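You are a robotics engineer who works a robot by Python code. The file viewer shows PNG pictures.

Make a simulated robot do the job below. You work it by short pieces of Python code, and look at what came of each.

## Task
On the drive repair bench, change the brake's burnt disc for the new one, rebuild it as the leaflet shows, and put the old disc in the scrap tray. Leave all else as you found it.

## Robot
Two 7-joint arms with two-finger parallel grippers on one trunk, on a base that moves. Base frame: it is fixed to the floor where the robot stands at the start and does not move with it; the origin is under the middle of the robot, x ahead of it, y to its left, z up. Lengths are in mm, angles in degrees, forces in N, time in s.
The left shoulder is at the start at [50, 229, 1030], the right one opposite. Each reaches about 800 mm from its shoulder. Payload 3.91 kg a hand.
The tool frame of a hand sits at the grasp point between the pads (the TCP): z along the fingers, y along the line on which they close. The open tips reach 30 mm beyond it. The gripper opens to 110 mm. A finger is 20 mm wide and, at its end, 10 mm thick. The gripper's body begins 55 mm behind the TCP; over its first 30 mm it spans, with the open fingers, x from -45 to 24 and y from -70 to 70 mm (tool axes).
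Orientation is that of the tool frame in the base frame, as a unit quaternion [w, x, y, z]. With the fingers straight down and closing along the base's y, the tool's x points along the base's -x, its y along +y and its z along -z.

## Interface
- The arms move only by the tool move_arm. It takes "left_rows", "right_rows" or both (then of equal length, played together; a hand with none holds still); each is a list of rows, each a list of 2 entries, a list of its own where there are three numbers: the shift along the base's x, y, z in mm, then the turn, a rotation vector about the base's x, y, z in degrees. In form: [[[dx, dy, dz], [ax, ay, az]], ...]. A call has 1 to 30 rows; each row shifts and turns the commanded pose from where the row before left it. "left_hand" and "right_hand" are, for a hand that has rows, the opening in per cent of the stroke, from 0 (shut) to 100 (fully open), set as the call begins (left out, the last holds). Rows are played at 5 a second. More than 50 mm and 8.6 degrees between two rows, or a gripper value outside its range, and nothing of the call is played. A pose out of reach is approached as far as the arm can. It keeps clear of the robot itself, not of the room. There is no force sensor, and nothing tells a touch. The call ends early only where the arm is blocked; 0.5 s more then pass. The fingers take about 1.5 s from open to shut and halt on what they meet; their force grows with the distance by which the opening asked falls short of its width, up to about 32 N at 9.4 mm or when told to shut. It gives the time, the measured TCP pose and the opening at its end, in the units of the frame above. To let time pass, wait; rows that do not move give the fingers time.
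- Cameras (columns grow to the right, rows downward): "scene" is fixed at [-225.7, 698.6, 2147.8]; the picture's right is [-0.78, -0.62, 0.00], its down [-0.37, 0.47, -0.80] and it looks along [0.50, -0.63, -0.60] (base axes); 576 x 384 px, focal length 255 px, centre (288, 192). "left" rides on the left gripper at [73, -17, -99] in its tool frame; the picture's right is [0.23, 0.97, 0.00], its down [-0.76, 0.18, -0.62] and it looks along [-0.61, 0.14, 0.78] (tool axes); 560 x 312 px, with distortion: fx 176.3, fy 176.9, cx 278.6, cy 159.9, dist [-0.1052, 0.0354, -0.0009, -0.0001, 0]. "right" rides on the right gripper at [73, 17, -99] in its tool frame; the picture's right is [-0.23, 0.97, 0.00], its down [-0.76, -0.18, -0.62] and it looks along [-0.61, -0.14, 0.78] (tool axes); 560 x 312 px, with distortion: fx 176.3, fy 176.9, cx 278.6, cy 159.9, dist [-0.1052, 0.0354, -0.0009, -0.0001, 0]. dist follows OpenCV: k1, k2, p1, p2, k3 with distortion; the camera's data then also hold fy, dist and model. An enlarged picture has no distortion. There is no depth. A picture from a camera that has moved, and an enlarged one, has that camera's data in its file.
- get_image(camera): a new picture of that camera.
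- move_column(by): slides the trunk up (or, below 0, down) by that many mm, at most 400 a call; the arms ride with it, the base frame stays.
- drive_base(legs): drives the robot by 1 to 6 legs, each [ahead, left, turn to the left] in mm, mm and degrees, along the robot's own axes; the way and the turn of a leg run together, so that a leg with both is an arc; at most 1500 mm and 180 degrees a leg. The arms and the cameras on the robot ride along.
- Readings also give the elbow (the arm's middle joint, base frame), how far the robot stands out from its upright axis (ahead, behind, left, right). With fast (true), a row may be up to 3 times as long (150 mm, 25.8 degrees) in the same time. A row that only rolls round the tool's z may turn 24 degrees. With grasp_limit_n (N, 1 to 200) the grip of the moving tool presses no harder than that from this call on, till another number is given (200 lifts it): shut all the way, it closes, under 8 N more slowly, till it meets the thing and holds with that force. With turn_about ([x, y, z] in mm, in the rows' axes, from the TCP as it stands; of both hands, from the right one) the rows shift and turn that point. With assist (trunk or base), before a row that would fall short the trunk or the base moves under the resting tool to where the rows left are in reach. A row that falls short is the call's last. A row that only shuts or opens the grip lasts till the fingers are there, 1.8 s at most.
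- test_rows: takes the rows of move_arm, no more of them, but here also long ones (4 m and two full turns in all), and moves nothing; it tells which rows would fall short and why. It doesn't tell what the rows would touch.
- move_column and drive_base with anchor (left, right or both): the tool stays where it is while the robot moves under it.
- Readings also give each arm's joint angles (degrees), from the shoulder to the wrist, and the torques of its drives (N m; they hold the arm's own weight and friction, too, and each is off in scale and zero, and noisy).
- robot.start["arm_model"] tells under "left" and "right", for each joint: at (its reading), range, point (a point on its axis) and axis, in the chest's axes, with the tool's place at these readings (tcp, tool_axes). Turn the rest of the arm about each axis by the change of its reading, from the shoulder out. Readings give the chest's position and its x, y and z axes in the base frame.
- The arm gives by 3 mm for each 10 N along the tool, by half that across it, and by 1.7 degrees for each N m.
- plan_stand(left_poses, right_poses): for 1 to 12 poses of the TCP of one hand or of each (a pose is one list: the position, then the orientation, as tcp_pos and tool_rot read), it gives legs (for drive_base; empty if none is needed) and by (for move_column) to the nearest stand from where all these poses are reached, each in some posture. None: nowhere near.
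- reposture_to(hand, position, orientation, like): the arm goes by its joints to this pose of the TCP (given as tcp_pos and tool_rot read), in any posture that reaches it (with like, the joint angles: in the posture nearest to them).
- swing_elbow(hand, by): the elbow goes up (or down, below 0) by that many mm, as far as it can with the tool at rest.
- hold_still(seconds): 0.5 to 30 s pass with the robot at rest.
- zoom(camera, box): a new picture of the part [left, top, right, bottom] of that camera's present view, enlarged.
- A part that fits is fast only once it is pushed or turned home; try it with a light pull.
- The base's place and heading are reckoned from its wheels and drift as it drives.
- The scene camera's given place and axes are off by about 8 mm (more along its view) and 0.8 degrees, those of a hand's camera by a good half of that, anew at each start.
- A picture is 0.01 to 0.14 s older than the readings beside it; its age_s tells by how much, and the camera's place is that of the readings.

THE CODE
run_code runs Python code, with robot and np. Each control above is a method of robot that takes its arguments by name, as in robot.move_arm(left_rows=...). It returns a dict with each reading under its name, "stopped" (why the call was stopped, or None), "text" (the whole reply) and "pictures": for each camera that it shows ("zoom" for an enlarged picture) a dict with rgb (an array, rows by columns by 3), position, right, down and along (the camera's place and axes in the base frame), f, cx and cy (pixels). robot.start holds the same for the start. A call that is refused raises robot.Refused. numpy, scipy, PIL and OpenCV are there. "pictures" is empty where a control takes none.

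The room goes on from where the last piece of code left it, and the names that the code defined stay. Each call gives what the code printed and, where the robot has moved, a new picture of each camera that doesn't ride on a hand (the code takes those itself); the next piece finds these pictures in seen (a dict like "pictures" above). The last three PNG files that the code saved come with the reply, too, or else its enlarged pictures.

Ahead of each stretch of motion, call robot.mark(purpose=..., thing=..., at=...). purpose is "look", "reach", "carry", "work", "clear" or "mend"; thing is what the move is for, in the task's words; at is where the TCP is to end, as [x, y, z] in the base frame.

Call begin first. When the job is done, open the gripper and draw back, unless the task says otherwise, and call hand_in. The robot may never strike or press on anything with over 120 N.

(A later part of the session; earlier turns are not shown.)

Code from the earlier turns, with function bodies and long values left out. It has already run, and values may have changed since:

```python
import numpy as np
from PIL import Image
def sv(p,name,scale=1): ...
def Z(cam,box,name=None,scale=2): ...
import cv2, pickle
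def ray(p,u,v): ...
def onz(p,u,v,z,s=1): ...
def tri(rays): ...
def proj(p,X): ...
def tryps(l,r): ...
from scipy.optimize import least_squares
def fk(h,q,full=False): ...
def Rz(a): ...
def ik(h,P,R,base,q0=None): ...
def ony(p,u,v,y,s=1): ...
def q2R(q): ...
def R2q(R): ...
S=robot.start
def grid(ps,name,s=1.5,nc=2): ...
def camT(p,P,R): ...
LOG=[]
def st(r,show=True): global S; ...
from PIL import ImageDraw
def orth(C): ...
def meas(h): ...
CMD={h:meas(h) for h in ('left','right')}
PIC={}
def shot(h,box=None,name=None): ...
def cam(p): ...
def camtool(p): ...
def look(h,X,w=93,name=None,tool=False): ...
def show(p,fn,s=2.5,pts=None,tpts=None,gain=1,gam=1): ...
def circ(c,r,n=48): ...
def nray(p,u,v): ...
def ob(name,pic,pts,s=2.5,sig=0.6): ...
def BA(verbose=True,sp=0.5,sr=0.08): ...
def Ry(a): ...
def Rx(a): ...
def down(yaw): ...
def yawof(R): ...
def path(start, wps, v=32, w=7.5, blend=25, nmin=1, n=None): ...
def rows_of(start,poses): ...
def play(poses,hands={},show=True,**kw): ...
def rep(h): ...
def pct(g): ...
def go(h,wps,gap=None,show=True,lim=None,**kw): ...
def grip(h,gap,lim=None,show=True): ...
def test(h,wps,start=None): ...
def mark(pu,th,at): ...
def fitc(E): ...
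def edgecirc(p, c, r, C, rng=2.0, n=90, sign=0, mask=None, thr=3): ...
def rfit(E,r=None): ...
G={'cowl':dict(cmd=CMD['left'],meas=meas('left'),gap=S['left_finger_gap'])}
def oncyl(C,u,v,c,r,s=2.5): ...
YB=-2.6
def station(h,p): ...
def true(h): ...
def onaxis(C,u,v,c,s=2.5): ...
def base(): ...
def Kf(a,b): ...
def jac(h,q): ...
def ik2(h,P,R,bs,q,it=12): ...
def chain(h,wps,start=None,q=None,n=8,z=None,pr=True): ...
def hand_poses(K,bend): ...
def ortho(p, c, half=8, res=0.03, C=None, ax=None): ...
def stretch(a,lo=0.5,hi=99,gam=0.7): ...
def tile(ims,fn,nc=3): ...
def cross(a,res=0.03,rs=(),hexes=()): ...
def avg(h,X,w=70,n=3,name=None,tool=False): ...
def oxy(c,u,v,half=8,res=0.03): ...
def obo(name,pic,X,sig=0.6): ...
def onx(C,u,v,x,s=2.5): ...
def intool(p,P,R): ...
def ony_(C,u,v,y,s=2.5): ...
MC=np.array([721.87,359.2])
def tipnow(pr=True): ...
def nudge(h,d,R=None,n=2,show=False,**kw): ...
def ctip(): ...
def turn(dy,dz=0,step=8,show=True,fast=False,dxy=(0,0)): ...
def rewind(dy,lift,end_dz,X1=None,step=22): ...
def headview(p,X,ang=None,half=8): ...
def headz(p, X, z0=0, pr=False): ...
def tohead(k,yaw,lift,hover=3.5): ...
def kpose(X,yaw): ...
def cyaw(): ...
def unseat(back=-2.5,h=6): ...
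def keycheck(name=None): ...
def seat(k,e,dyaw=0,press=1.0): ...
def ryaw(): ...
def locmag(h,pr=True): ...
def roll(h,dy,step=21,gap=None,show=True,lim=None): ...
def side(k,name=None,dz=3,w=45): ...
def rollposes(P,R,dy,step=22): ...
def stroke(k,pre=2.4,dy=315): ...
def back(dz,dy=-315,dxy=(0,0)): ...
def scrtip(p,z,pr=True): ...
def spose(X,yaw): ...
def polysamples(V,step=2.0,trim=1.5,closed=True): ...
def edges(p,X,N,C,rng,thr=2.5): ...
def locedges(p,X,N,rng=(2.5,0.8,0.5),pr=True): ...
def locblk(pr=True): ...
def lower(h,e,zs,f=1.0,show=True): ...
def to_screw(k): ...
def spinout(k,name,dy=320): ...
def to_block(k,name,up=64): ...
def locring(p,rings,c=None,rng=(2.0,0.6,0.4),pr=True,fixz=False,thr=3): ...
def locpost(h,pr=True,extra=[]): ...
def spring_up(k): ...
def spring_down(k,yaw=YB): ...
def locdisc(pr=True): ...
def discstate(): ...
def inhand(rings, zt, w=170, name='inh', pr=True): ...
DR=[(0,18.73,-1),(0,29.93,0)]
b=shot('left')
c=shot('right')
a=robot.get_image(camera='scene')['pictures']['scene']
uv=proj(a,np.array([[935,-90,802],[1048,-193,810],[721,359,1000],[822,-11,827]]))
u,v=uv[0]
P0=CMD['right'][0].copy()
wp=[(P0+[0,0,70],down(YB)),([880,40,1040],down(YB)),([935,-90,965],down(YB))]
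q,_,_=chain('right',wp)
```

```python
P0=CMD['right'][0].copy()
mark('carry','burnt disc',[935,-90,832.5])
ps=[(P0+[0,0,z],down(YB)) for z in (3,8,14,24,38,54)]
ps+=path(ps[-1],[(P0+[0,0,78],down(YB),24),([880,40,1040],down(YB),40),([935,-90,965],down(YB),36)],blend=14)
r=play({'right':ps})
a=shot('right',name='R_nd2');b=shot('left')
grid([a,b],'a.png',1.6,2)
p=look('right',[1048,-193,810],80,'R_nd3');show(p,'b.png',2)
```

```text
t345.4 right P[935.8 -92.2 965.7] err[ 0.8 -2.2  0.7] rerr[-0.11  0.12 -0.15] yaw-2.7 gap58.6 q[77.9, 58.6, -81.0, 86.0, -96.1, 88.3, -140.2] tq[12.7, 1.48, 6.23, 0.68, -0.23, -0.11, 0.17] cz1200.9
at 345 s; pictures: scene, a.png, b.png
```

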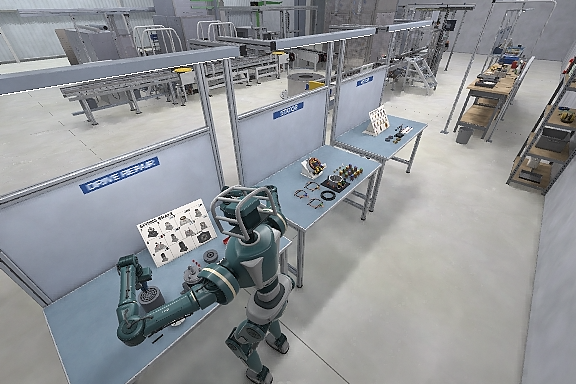

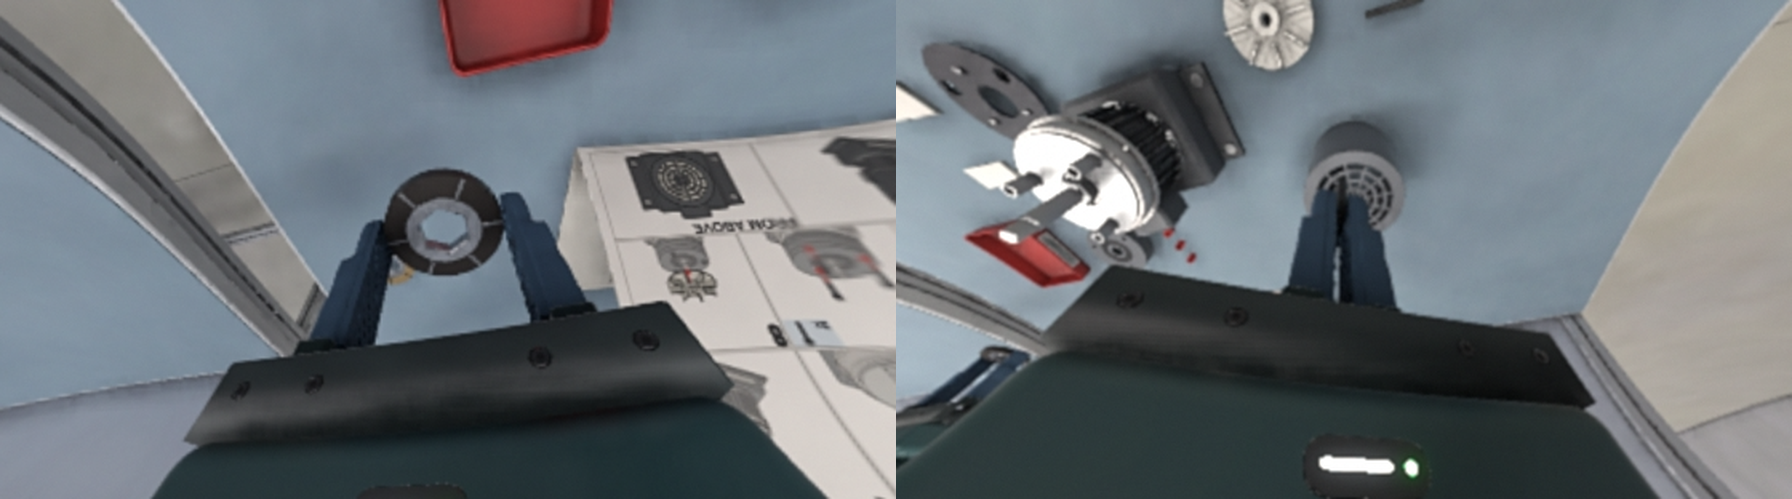

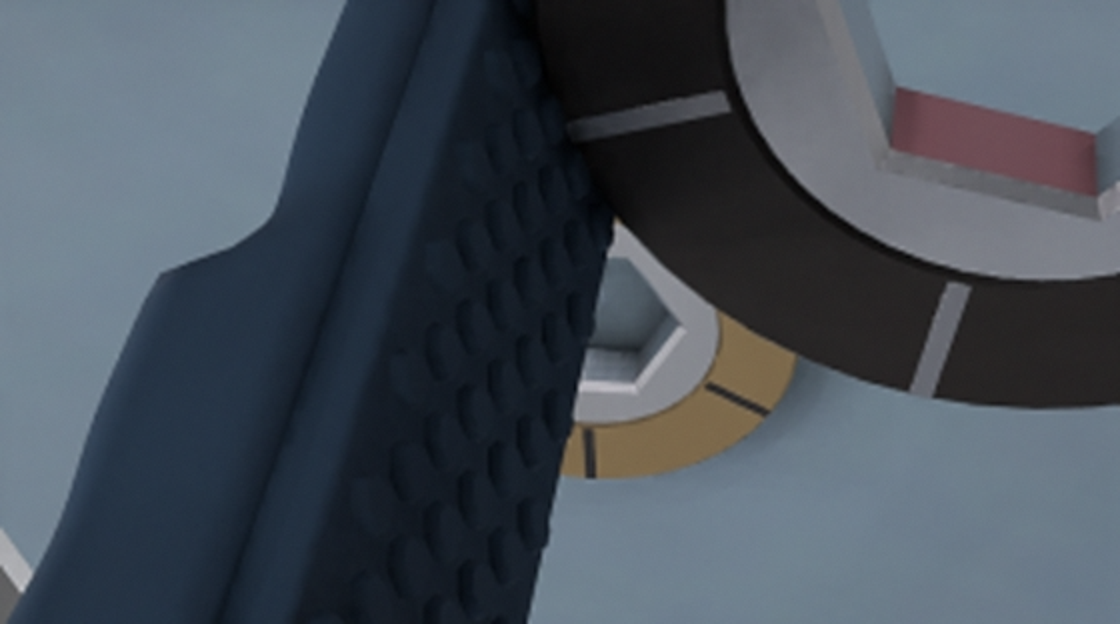

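```python
a=robot.get_image(camera='scene')['pictures']['scene']
p=Z('scene',[168,200,204,224],'a.png',2)
p=look('left',[*MC,965],110,'Lhub');show(p,'b.png',2)
p=shot('right',[350,80,560,197]);Image.fromarray(p['rgb'][::-1,::-1]).resize((1120,624),Image.LANCZOS).save('c.png')
```

```text
at 345 s; pictures: a.png, b.png, c.png
```

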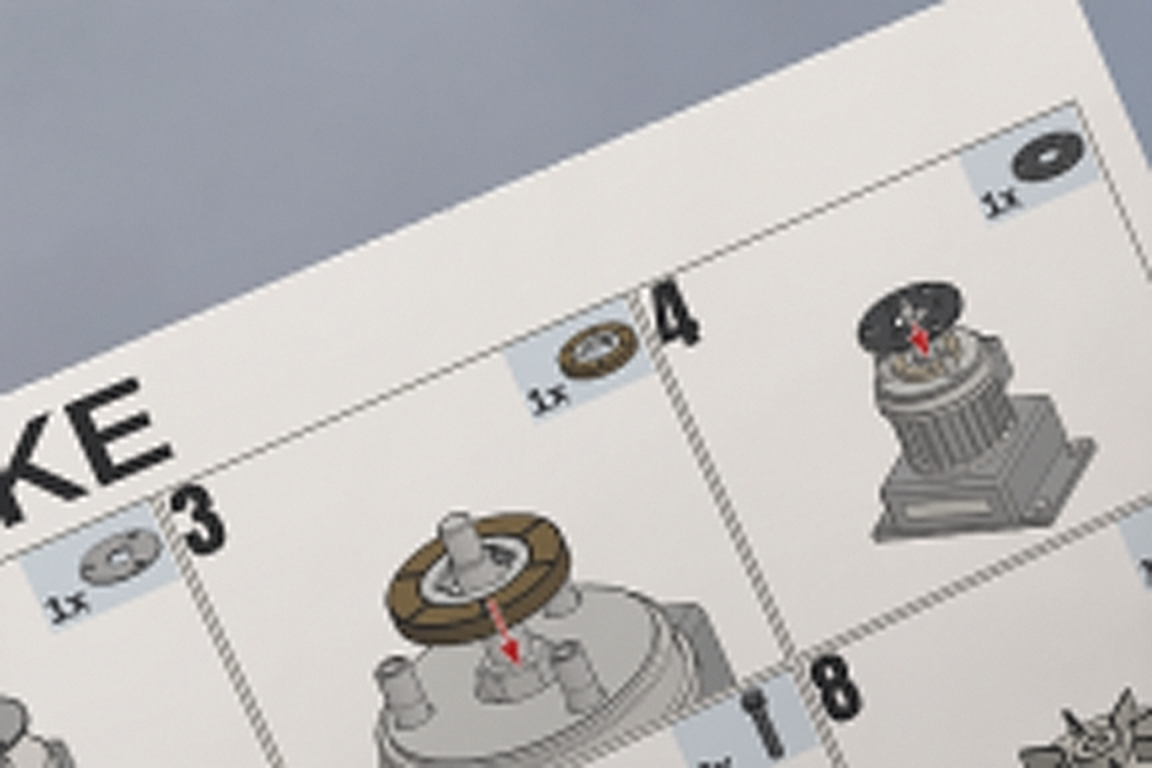

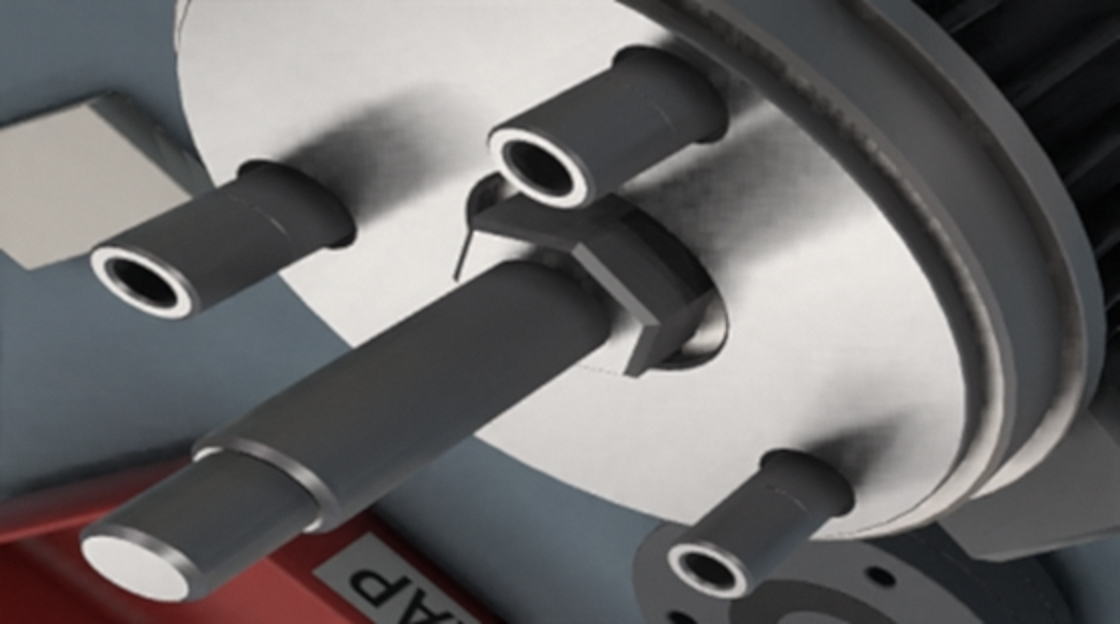

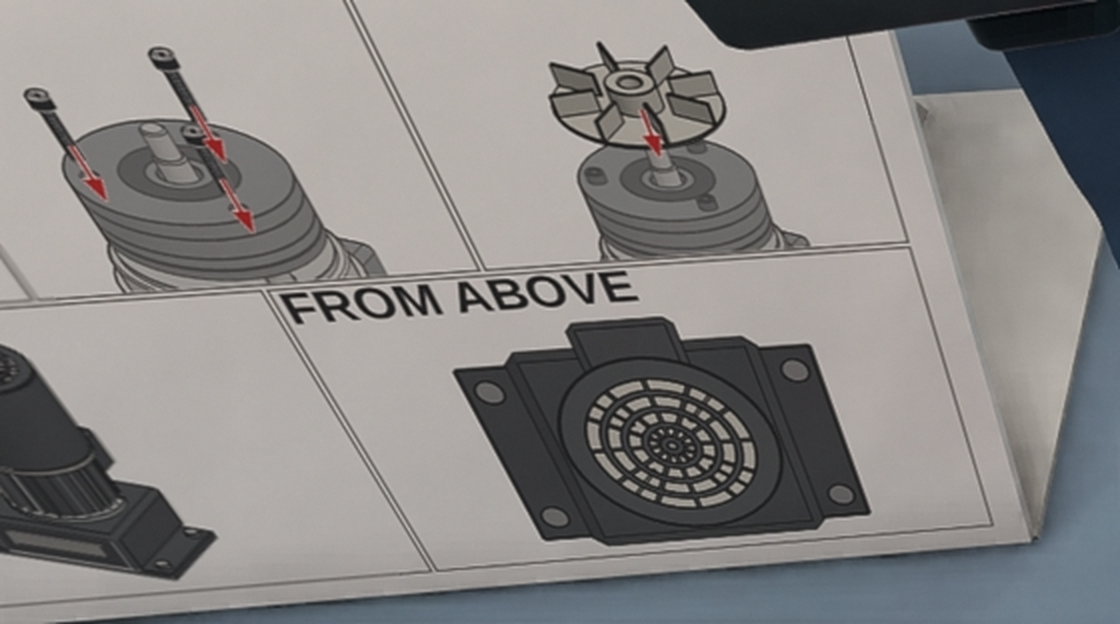

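```python
last=None
for l in LOG:
    k=(round(l['chest position'][2]/20)*20,round(l['robot x, y, heading'][0]/20))
    if k!=last: print(l['time'],l['chest position'],l['robot x, y, heading'],l['stands out'])
    last=k
p=Z('scene',[150,230,330,350],'a.png',2)
```

```text
2.8 [1.5, 0.5, 1203.5] [-0.6, 2.9, 0.2] [489.0, 295.0, 510.0, 468.0]
10.0 [379.3, 179.0, 1202.8] [376.9, 177.4, 9.7] [489.0, 295.0, 510.0, 468.0]
at 345 s; pictures: a.png
```

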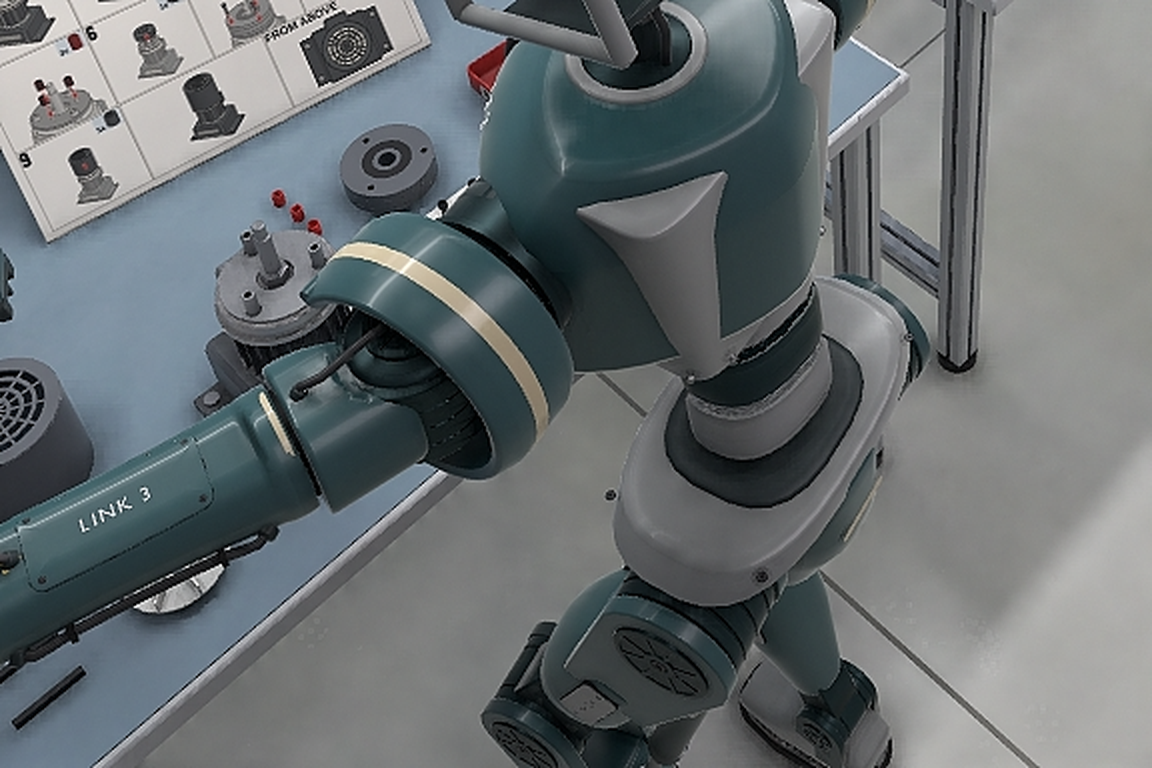

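```python
p=Z('scene',[150,230,330,350])
pts=[[377,177,z] for z in range(700,1301,100)]
c,s=np.cos(np.radians(10)),np.sin(np.radians(10))
im=Image.fromarray(p['rgb']).resize((1152,768));d=ImageDraw.Draw(im)
for X in pts:
    u,v=proj(p,np.array([X],float))[0]*2;d.ellipse([u-3,v-3,u+3,v+3],fill='red');d.text((u+5,v),str(X[2]),fill='yellow')
for z in (800,900,1000):
  for t in np.radians(np.arange(0,360,8)):
    u,v=proj(p,np.array([[377+100*np.cos(t),177+100*np.sin(t),z]]))[0]*2;d.ellipse([u-1,v-1,u+1,v+1],fill={800:'lime',900:'cyan',1000:'magenta'}[z])
im.save('a.png')
e1=onz(p,np.array([[130/2,752/2],[460/2,472/2],[905/2,72/2]]),802) if True else None
print(e1)
test('right',[([1048,-193,900],down(0)),([1048,-193,832],down(0))])
```

```text
Traceback (most recent call last):
  File "code117", line 12, in <module>
    e1=onz(p,np.array([[130/2,752/2],[460/2,472/2],[905/2,72/2]]),802) if True else None
       ~~~^^^^^^^^^^^^^^^^^^^^^^^^^^^^^^^^^^^^^^^^^^^^^^^^^^^^^^^^^^^^
TypeError: onz() missing 1 required positional argument: 'z'
at 345 s; pictures: a.png
```

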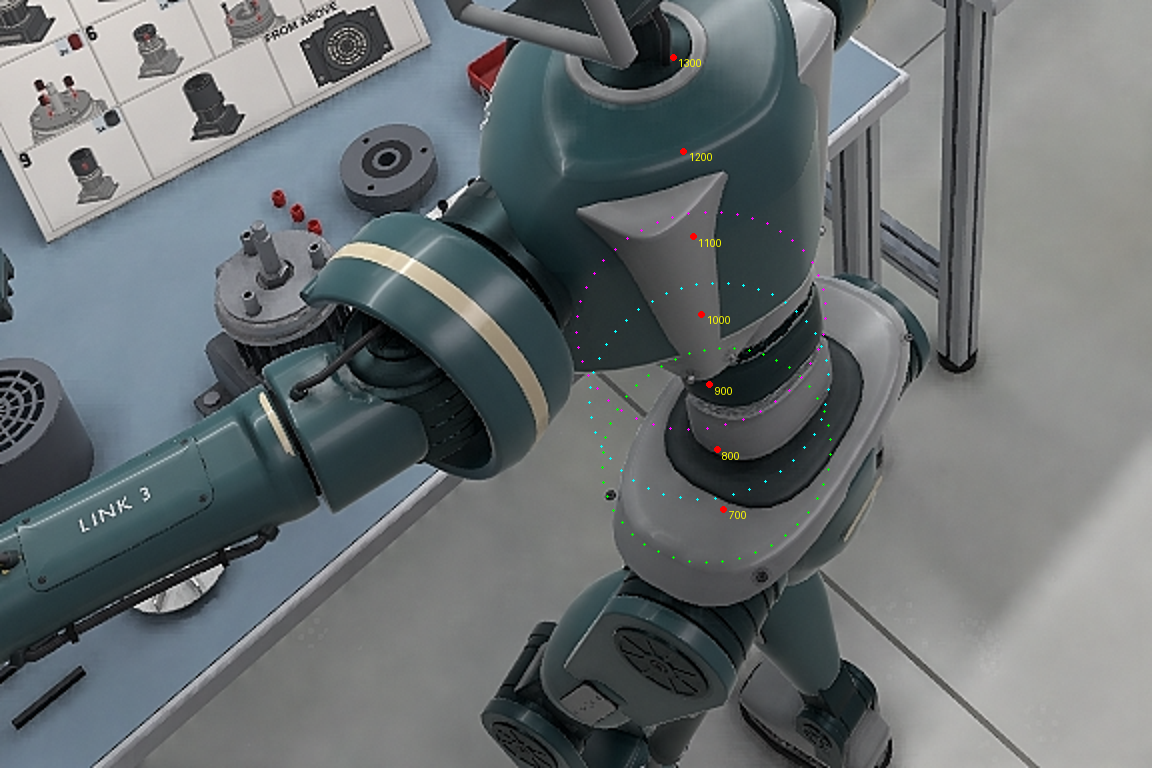

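```python
for u,v in ((130,748),(450,472),(903,72)): print(onz(p,u/2,v/2,802))
test('right',[([1048,-193,900],down(0)),([1048,-193,832],down(0))])
for z in (1160,1140,1120):
    print(z);chain('right',[([1048,-193,870],down(0)),([1048,-193,832],down(0))],z=z)
```

```text
[558.95 632.34 802.  ]
[543.09 337.49 802.  ]
[ 519.19 -270.43  802.  ]
right hand would fall short: row 1, 2 (row 1: joint 7 at its end (1 is at the shoulder); short by 28.0 mm and 1.0 degrees; the last pose is in reach with the trunk moved by -100.0 mm; with assist the robot looks for a place from which the rows are in reach)
1160
[  79.   34.  -85.   19.  -92.   81. -172.] err 45.3 margin 0 elbow [ 754.83 -147.35 1109.03]
[  75.   30.  -85.   11.  -90.   77. -172.] err 76.2 margin 0 elbow [ 758.67 -124.57 1090.28]
1140
[  81.   37.  -86.   24.  -92.   83. -172.] err 37.5 margin 0 elbow [ 751.83 -158.84 1099.32]
[  77.   30.  -86.   11.  -90.   79. -172.] err 61.2 margin 0 elbow [ 760.9  -124.55 1080.29]
1120
[  83.   38.  -87.   27.  -91.   84. -172.] err 32.7 margin 0 elbow [ 749.99 -165.97 1089.85]
[  79.   35.  -87.   20.  -90.   81. -172.] err 44.3 margin 0 elbow [ 754.65 -148.85 1071.31]
at 345 s; pictures: scene
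```

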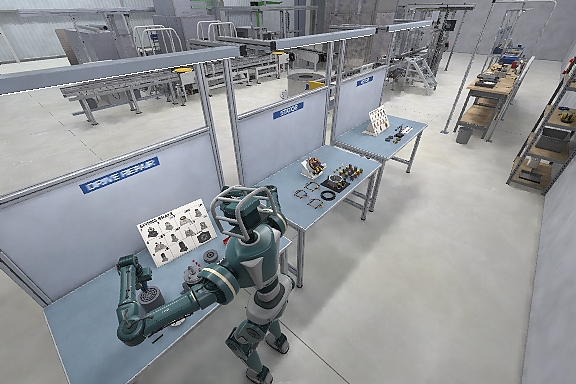

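```python
mark('carry','burnt disc',[935,-90,832.5])
z0=S['chest position'][2]
r=robot.move_column(by=-100);st(r)
print(r['text'])
a=shot('right',name='R_nd4');b=shot('left')
grid([a,b],'a.png',1.6,2)
```

```text
t 347.2 stopped None base [376.8, 177.4, 9.7] chest [378.7, 180.6, 1103.9]
  left [757.2, 585.3, 964.0] rv [ -1.04  -3.48 -29.79] gap 4.5 q [89.3, 67.0, -80.1, 104.8, 92.4, -95.4, -1.9] tq [10.17, -2.18, 4.42, -0.25, -0.09, 0.09, -0.05]
  right [936.2, -93.2, 867.5] rv [-0.11  0.11 -2.75] gap 58.6 q [77.4, 58.7, -80.5, 86.1, -96.4, 88.5, -140.2] tq [12.43, 0.59, 6.24, 0.06, -0.16, -0.05, 0.1]
time: 347.2
left_tcp_pos: [757.2, 585.3, 964.0]
left_tool_rot: [0.03, 0.257, 0.966, -0.009]
left_finger_gap: 4.5
left_joint angles: [89.3, 67.0, -80.1, 104.8, 92.4, -95.4, -1.9]
left_joint torques: [10.17, -2.18, 4.42, -0.25, -0.09, 0.09, -0.05]
left_elbow: [476.4, 709.7, 1104.6]
right_tcp_pos: [936.2, -93.2, 867.5]
right_tool_rot: [-0.001, 0.024, 1.0, -0.001]
right_finger_gap: 58.6
right_joint angles: [77.4, 58.7, -80.5, 86.1, -96.4, 88.5, -140.2]
right_joint torques: [12.43, 0.59, 6.24, 0.06, -0.16, -0.05, 0.1]
right_elbow: [679.9, -257.8, 1069.4]
trunk travel left (down, up): [-321.0, 182.0]
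robot x, y, heading: [376.8, 177.4, 9.7]
stands out: [548.0, 295.0, 571.0, 546.0]
chest position: [378.7, 180.6, 1103.9]
chest axes: [[0.9844, 0.1757, 0.0], [-0.1757, 0.9844, 0.0], [0.0, 0.0, 1.0]]
at 347 s; pictures: scene, a.png
```

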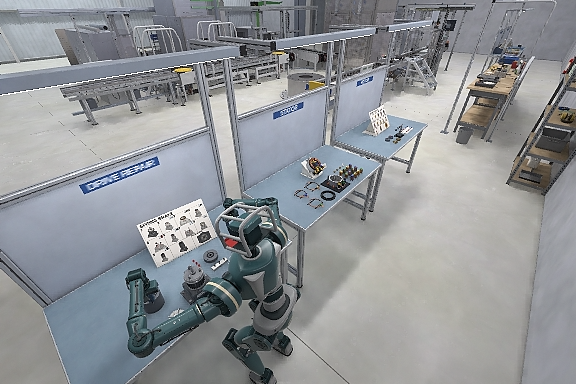

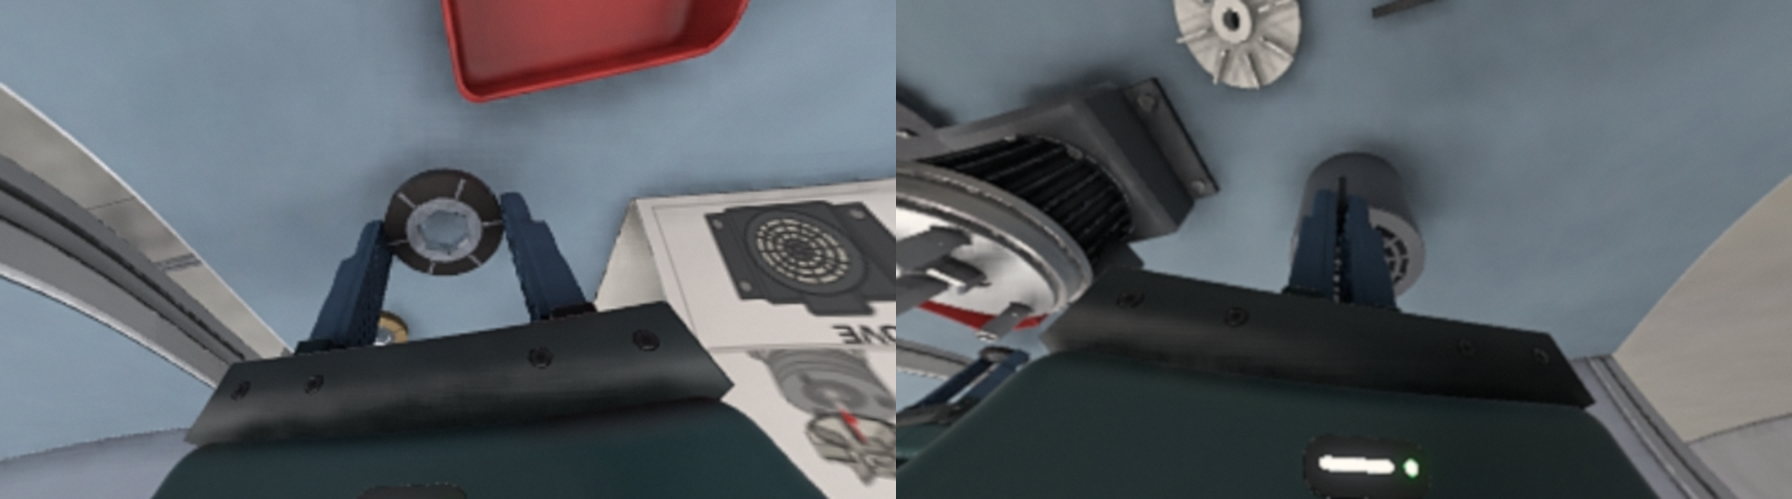

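```python
for h in ('left','right'): CMD[h]=(CMD[h][0]+[0,0,-99.],CMD[h][1])
p2=look('right',[1048,-193,810],70,'R_nd5')
ims=[]
for k in ('R_nd','R_nd3','R_nd5'):
    p=PIC[k]
    try:
        o=ortho(p,[1048,-193,810],45,0.18);ims.append(cross(np.clip(o,0,255).astype(np.uint8),0.18,rs=(30,18.7)))
    except Exception as e: print(k,e)
Image.fromarray(np.hstack(ims)).save('a.png')
```

```text
at 347 s; pictures: a.png
```

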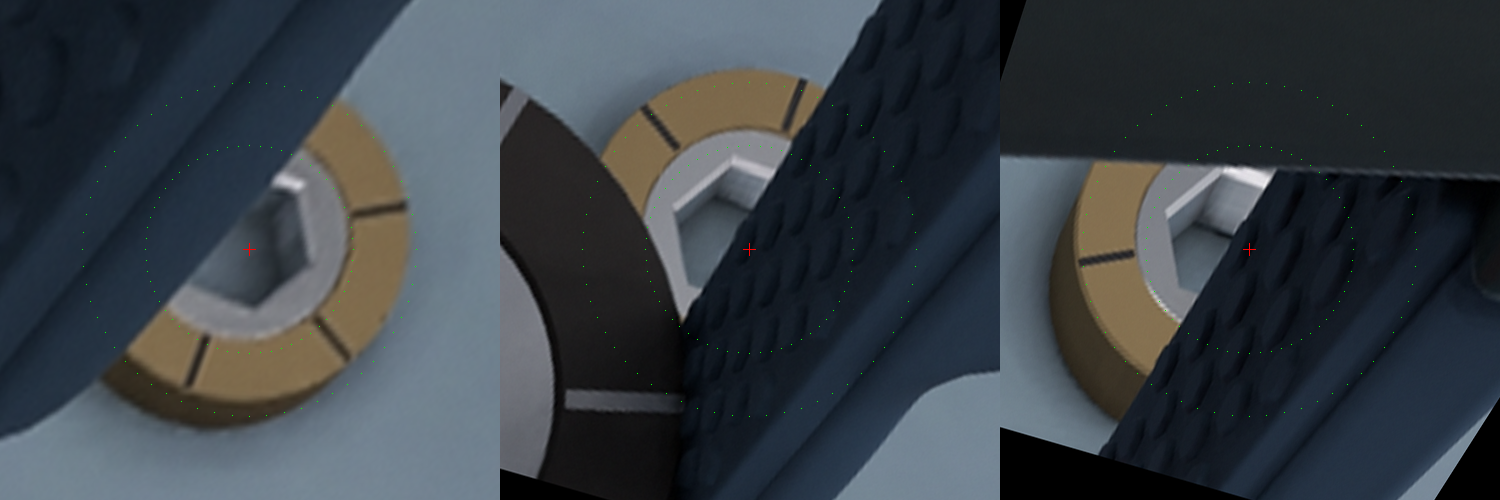

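```python
P0=CMD['right'][0].copy();print(P0)
mark('carry','burnt disc',[935,-91,832.5])
r=play({'right':[(P0+[0,0,z],down(YB)) for z in (-10,-22,-30,-33.5,-35)]})
c=inhand(DR,22.4)
p=look('right',[0,0,25],220,'od_down',tool=True);show(p,'a.png',2)
```

```text
[935. -90. 866.]
t348.4 right P[935.  -91.5 831.3] err[ 0.  -1.5  0.3] rerr[-0.11  0.12 -0.15] yaw-2.7 gap58.6 q[73.8, 57.8, -81.6, 84.6, -98.1, 84.0, -140.6] tq[12.28, 2.46, 6.16, 1.03, -0.13, 0.08, 0.13] cz1103.9
in hand [-0.62  0.09 22.41] 208 0.076
at 348 s; pictures: scene, a.png
```

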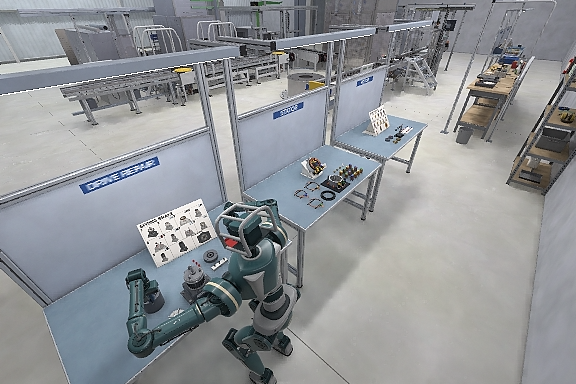

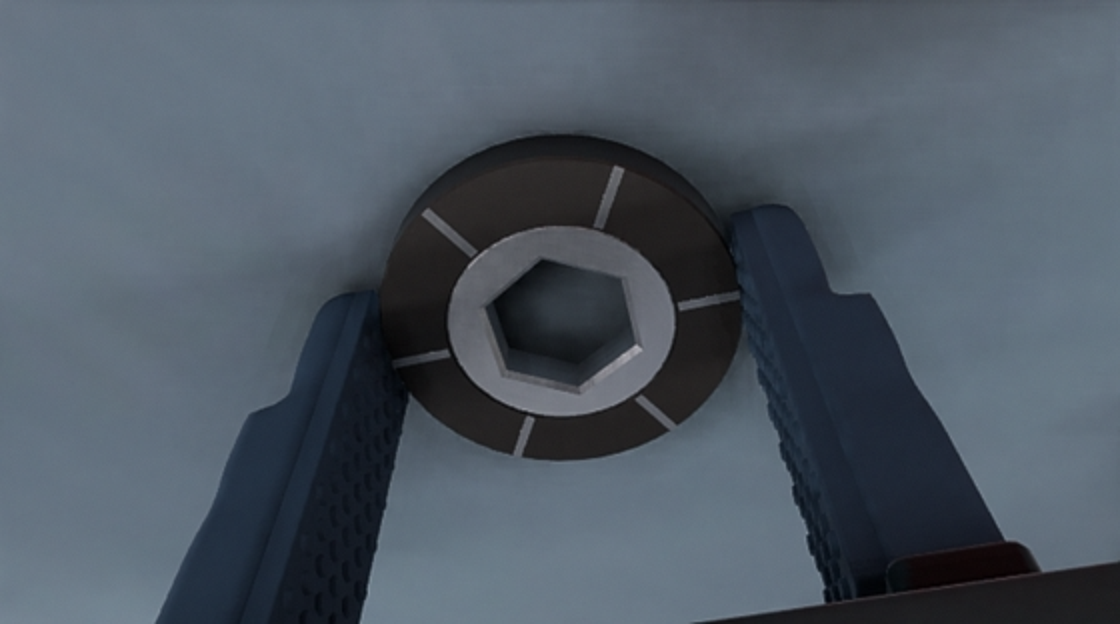

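```python
mark('clear','burnt disc',CMD['right'][0])
grip('right',72)
c=inhand(DR,22.6)
G['old_rest']=(CMD['right'][0].copy(),CMD['right'][1].copy());G['old_c']=c.copy()
P,R=meas('right');print('disc top',P+R@c)
show(PIC['inh'],'a.png',2)
chain('right',[([940,-95,860],down(-8)),([1050.5,-192,868],down(-51)),([1050.5,-192,831.5],down(-51))])
test('right',[([940,-95,860],down(-8)),([1050.5,-192,868],down(-51)),([1050.5,-192,831.5],down(-51))])
```

```text
t349.0 right P[934.9 -91.5 831.3] err[-0.1 -1.5  0.3] rerr[-0.11  0.12 -0.15] yaw-2.7 gap72.9 q[73.8, 57.8, -81.6, 84.6, -98.1, 84.0, -140.5] tq[12.74, 1.7, 6.3, 0.34, -0.09, 0.0, 0.1] cz1103.8
in hand [-0.61  0.07 22.47] 215 0.076
disc top [935.46 -91.5  808.83]
[  77.   58.  -80.   85.  -97.   88. -136.] err 0.0 margin 27 elbow [ 686.4  -255.88 1065.18]
[  83.   37.  -79.   26.  -98.   87. -131.] err 0.0 margin 24 elbow [ 751.71 -162.3  1074.35]
[  79.   35.  -79.   20.  -98.   83. -134.] err 0.0 margin 18 elbow [ 755.2  -148.75 1058.25]
every row is in reach
at 349 s; pictures: scene, a.png
```

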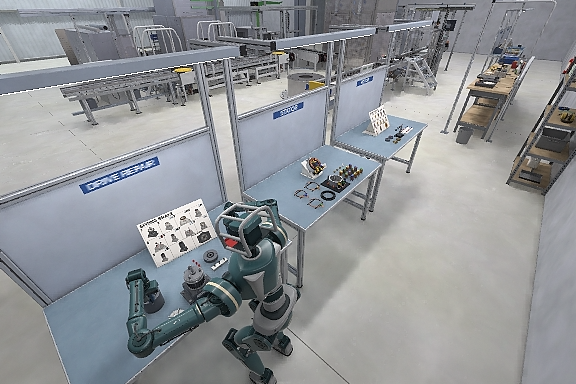

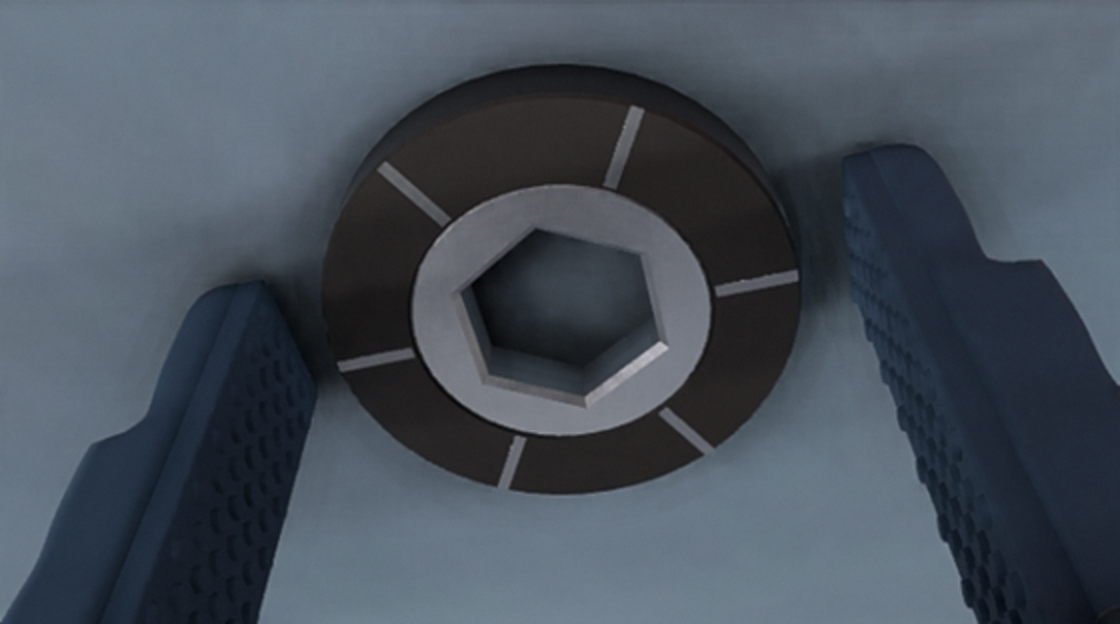

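```python
mark('reach','new disc',[1050.5,-192,832])
P0=CMD['right'][0].copy()
go('right',[(P0+[0,0,24],down(YB),16),([1050.5,-191,866],down(-51)),([1050.5,-191,856],down(-51),14)],gap=74,blend=10)
c=inhand(DR,46,w=150,name='nd_pre')
P,R=meas('right');print('disc top',P+R@c)
show(PIC['nd_pre'],'a.png',2)
```

```text
t351.5 right P[1050.  -194.4  855.9] err[-0.5 -3.4 -0.1] rerr[ 0.05 -0.15 -0.18] yaw-51.2 gap73.6 q[81.5, 36.4, -78.6, 23.4, -98.5, 86.1, -132.1] tq[15.9, -0.24, 3.03, 0.21, 0.05, -0.05, 0.06] cz1103.9
in hand [-1.19  3.19 48.41] 208 0.037
disc top [1053.36 -193.28  807.5 ]
at 351 s; pictures: scene, a.png
```

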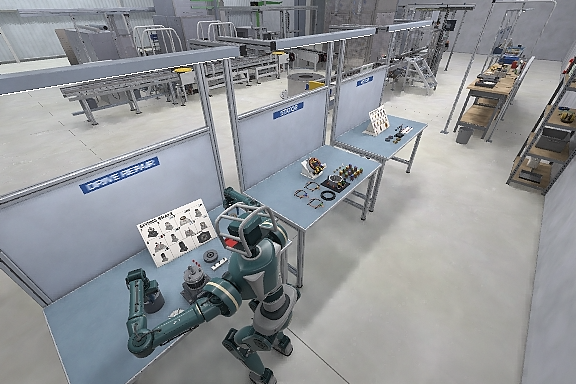

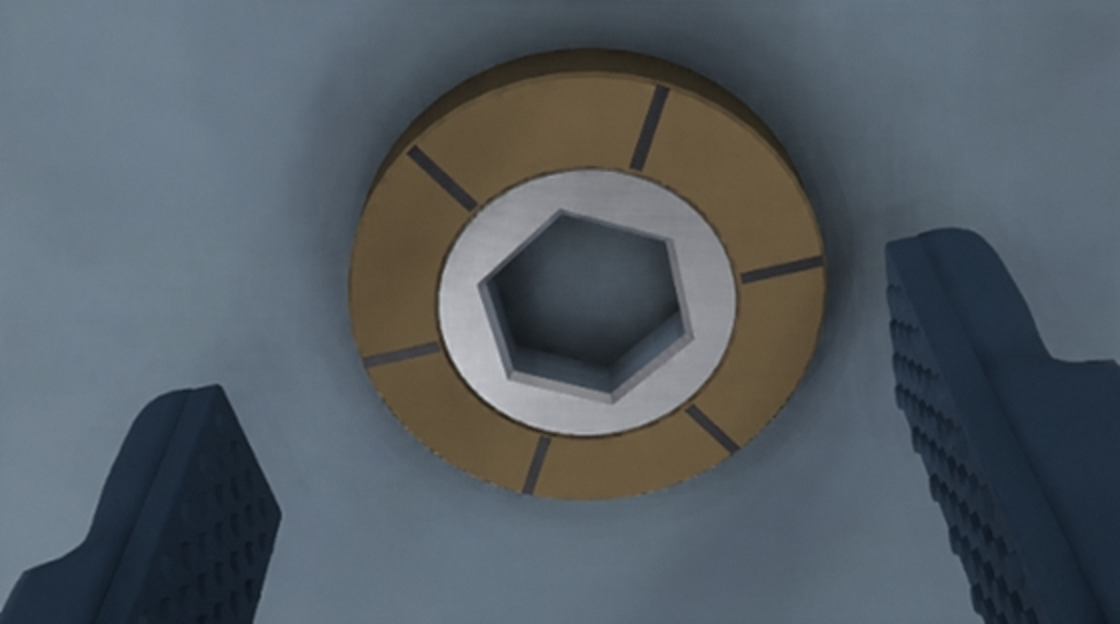

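```python
def tortho(p,c,half,res):
    return ortho(p,c,half,res,C=camtool(p),ax=(np.array([0,1.,0]),np.array([1.,0,0])))  # right=+y tool, down=+x tool
def grooves(p,c):
    C=camtool(p);t=np.radians(np.arange(0,360,0.1));v=0
    for r in np.arange(21,28,0.5):
        X=np.c_[c[0]+r*np.cos(t),c[1]+r*np.sin(t),np.full(len(t),c[2])];uv=proj(C,X)-0.5
        v=v+cv2.remap(p['rgb'].astype(np.float32),uv[None,:,0].astype(np.float32),uv[None,:,1].astype(np.float32),cv2.INTER_LINEAR)[0]
    s=(v[:,0]-v[:,2])/14;out=[]
    for k in range(6):
        i=np.arange(k*600+100,k*600+500);w=np.abs(s[i]-np.median(s[i]));w=np.clip(w-0.5*w.max(),0,None);out.append((w*i).sum()/w.sum()/10-60*k-30)
    return np.array(out)
print('new',grooves(PIC['nd_pre'],c));print('old',grooves(PIC['inh'],G['old_c']))
o=tortho(PIC['nd_pre'],c,42,0.1);o2=tortho(PIC['inh'],G['old_c'],42,0.1)
Image.fromarray(np.hstack([cross(np.clip(o*1.5,0,255).astype(np.uint8),0.1,rs=(29.93,18.73),hexes=[(24,0),(22.4,0)]),cross(np.clip(o2*1.5,0,255).astype(np.uint8),0.1,rs=(29.93,18.73),hexes=[(24,0),(22.4,0)])])).save('a.png')
show(PIC['nd_pre'],'b.png',2,tpts=np.vstack([[[c[0]+29.93*np.cos(t),c[1]+29.93*np.sin(t),c[2]+dz] for t in np.radians(np.arange(-60,61,6))] for dz in (0,8)]),gain=1.6)
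```

```text
new [-0.48 -0.48 -0.62 -0.92 -1.14 -0.81]
old [ 0.02  0.67  0.4  -0.48 -0.97 -0.77]
at 351 s; pictures: a.png, b.png
```

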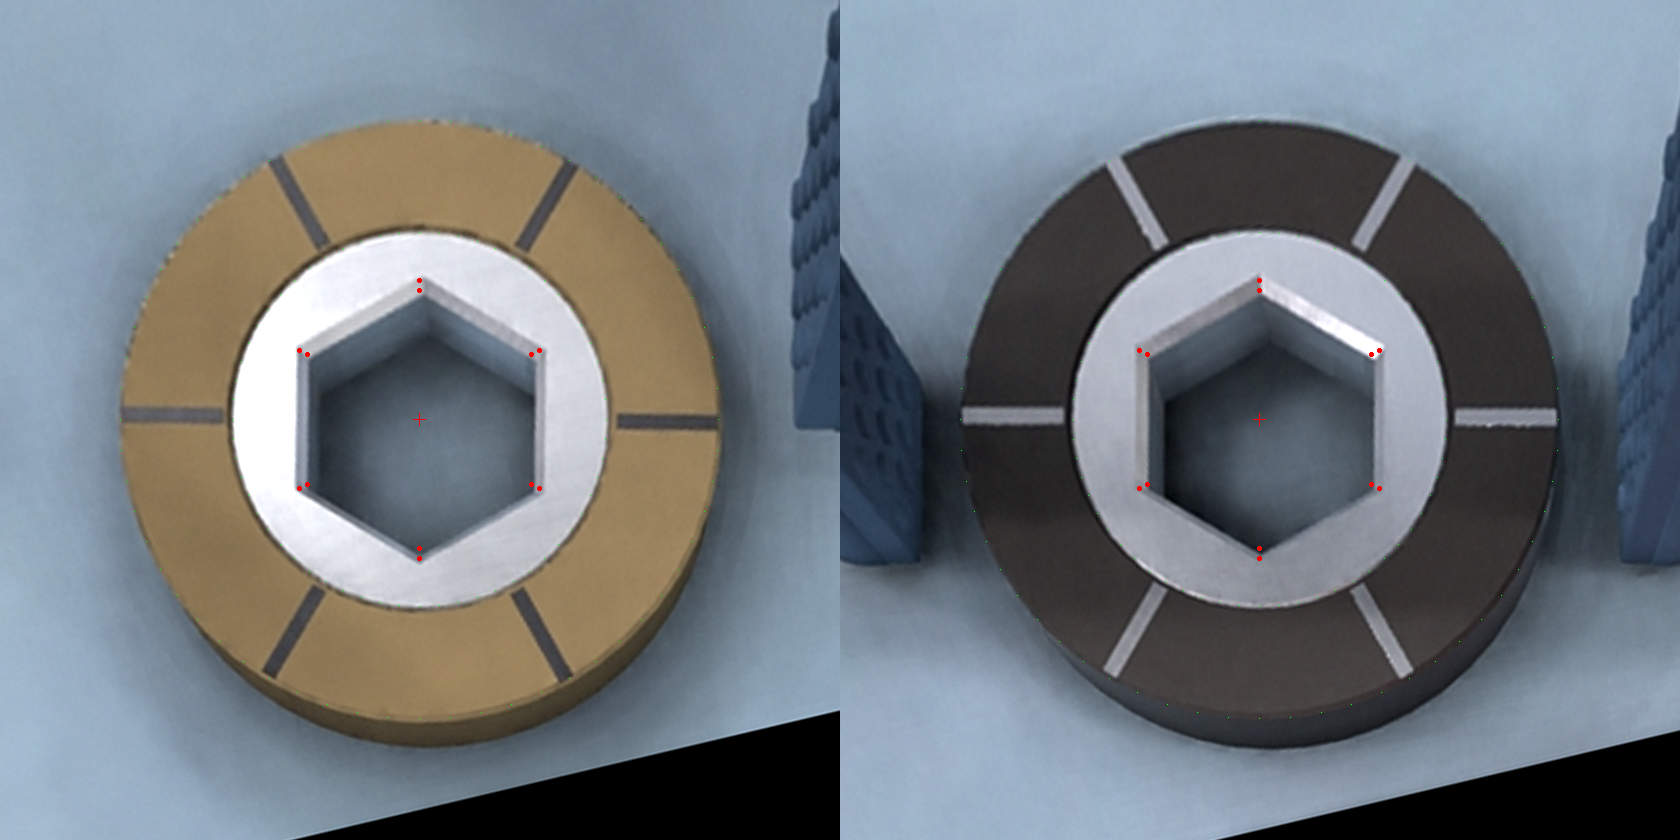

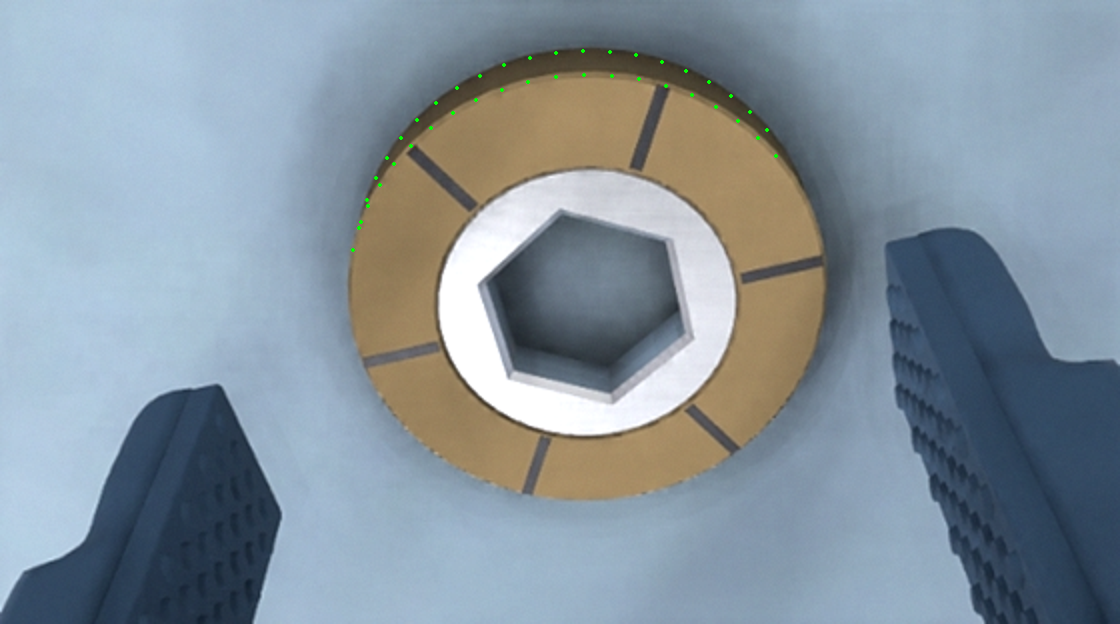

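```python
P0,R=CMD['right'];d=R@np.array([c[0],c[1],0])*0.9;R1=down(-50.4)
mark('reach','new disc',P0+d+[0,0,-26])
r=play({'right':[(P0+d*f+[0,0,z],R1) for f,z in ((0.6,-6),(1,-14),(1,-21),(1,-24.5),(1,-25.7))]})
c=inhand(DR,22.6,name='nd_pre2');print(grooves(PIC['nd_pre2'],c).mean())
show(PIC['nd_pre2'],'a.png',2,gain=1.4)
```

```text
t352.9 right P[1053.5 -192.6  829.3] err[ 0.09 -2.57 -1.  ] rerr[ 0.05 -0.15 -0.27] yaw-50.7 gap73.6 q[80.2, 29.9, -78.4, 10.7, -98.1, 82.8, -138.6] tq[16.59, 0.37, 1.37, 0.55, -0.08, 0.09, 0.12] cz1103.9
in hand [-0.6  -0.31 22.23] 206 0.04
-0.32584508553611496
at 353 s; pictures: scene, a.png
```

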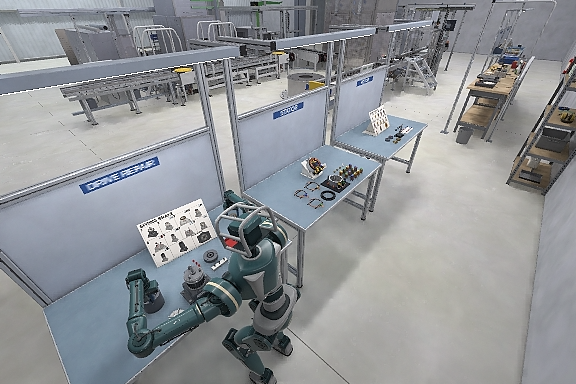

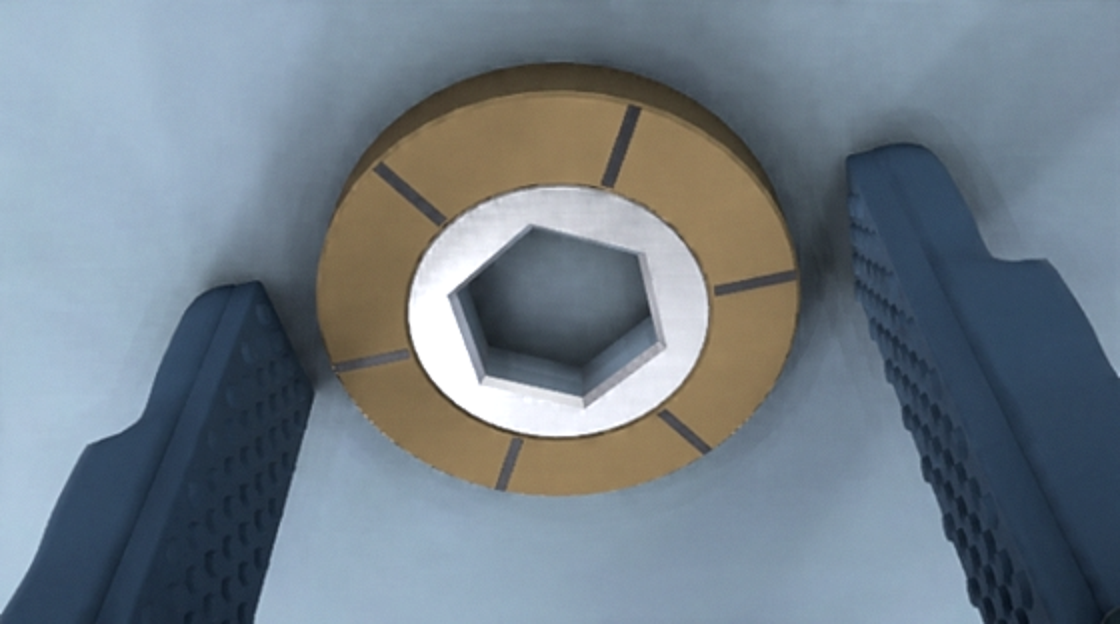

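```python
mark('reach','new disc',CMD['right'][0])
grip('right',0)
P0,R=CMD['right']
mark('carry','new disc',[*MC,985])
go('right',[(P0+[0,0,14],R,10),(P0+[-40,22,50],down(-42),24)],blend=8)
c=inhand(DR,22.3,name='nd_up');print(grooves(PIC['nd_up'],c).mean())
show(PIC['nd_up'],'a.png',2,gain=1.4)
```

```text
t353.9 right P[1053.4 -192.5  829.2] err[-0.01 -2.47 -1.1 ] rerr[-0.05 -0.1  -0.27] yaw-50.7 gap58.8 q[80.2, 29.9, -78.4, 10.8, -98.1, 82.8, -138.6] tq[16.56, 0.56, 1.58, 0.44, -0.05, -0.01, 0.1] cz1103.8
t355.7 right P[1014.  -170.2  881.3] err[ 0.59 -2.17  1.  ] rerr[-0.07  0.15 -0.31] yaw-42.3 gap0.0 q[80.7, 49.7, -78.3, 53.6, -97.6, 90.2, -124.3] tq[15.11, 0.23, 5.15, 0.23, -0.09, 0.04, 0.06] cz1103.8
in hand [-2.48 -0.12 25.35] 12 0.058
6.913911835807464
at 356 s; pictures: scene, a.png
```

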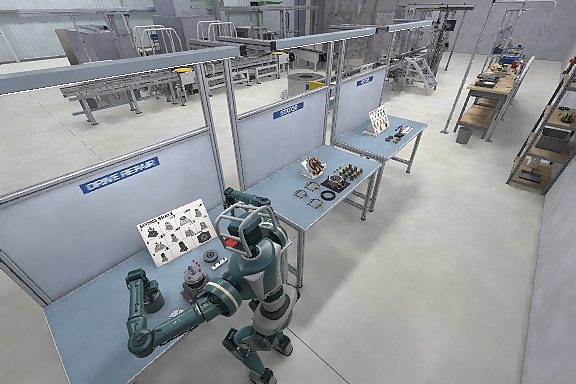

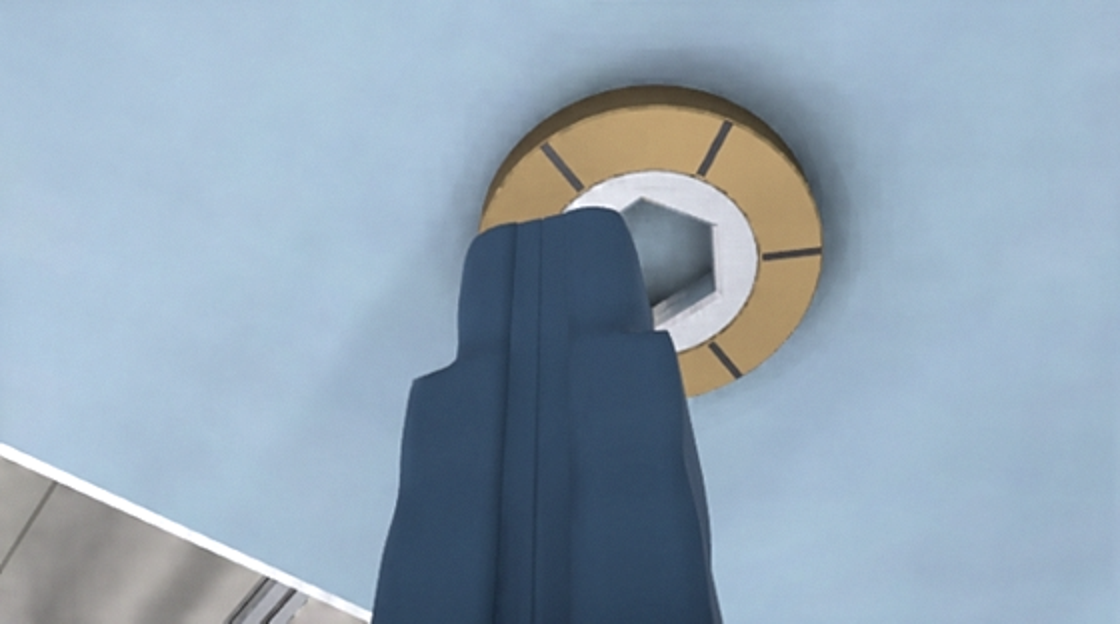

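```python
P,R=meas('right')
X=np.array([1053.4,-192.5,807]);ct=R.T@(X-P);print(ct)
p=look('right',ct,110,'nd_lost',tool=True)
def fitrings(p,rings,c,rngs=(3,0.7,0.4)):
    C=camtool(p);o=C['position'];c=np.array(c,float);zt=c[2]
    for rg in rngs:
        D=[]
        for dz,r,sg in rings:
            E=edgecirc(p,c+[0,0,dz],r,C,rg,n=120,sign=sg)
            if len(E): D.append(np.c_[E-o,np.full(len(E),dz),np.full(len(E),r)])
        D=np.vstack(D)
        def f(x):
            X=o+D[:,:3]*((x[2]+D[:,3]-o[2])/D[:,2])[:,None];return np.r_[np.linalg.norm(X[:,:2]-x[:2],axis=1)-D[:,4],0.03*(x[2]-zt)]
        so=least_squares(f,c,loss='cauchy',f_scale=0.08 if rg<1 else 0.3);c=so.x
    print('fit',c,len(D),round(np.median(np.abs(so.fun)),3));return c
o=ortho(p,X,50,0.125);Image.fromarray(cross(np.clip(o*1.3,0,255).astype(np.uint8),0.125,rs=(29.93,18.73))).save('a.png')
show(PIC['disc_grip'],'b.png',2,gain=1.4)
for l in LOG[-4:]: print(l['time'],l['right_tcp_pos'],l['right_finger_gap'])
```

```text
[-44.23  10.22  74.22]
351.5 [1050.0, -194.4, 855.9] 73.6
352.9 [1053.5, -192.6, 829.3] 73.6
353.9 [1053.4, -192.5, 829.2] 58.8
355.7 [1014.0, -170.2, 881.3] 0.0
at 356 s; pictures: a.png, b.png
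```

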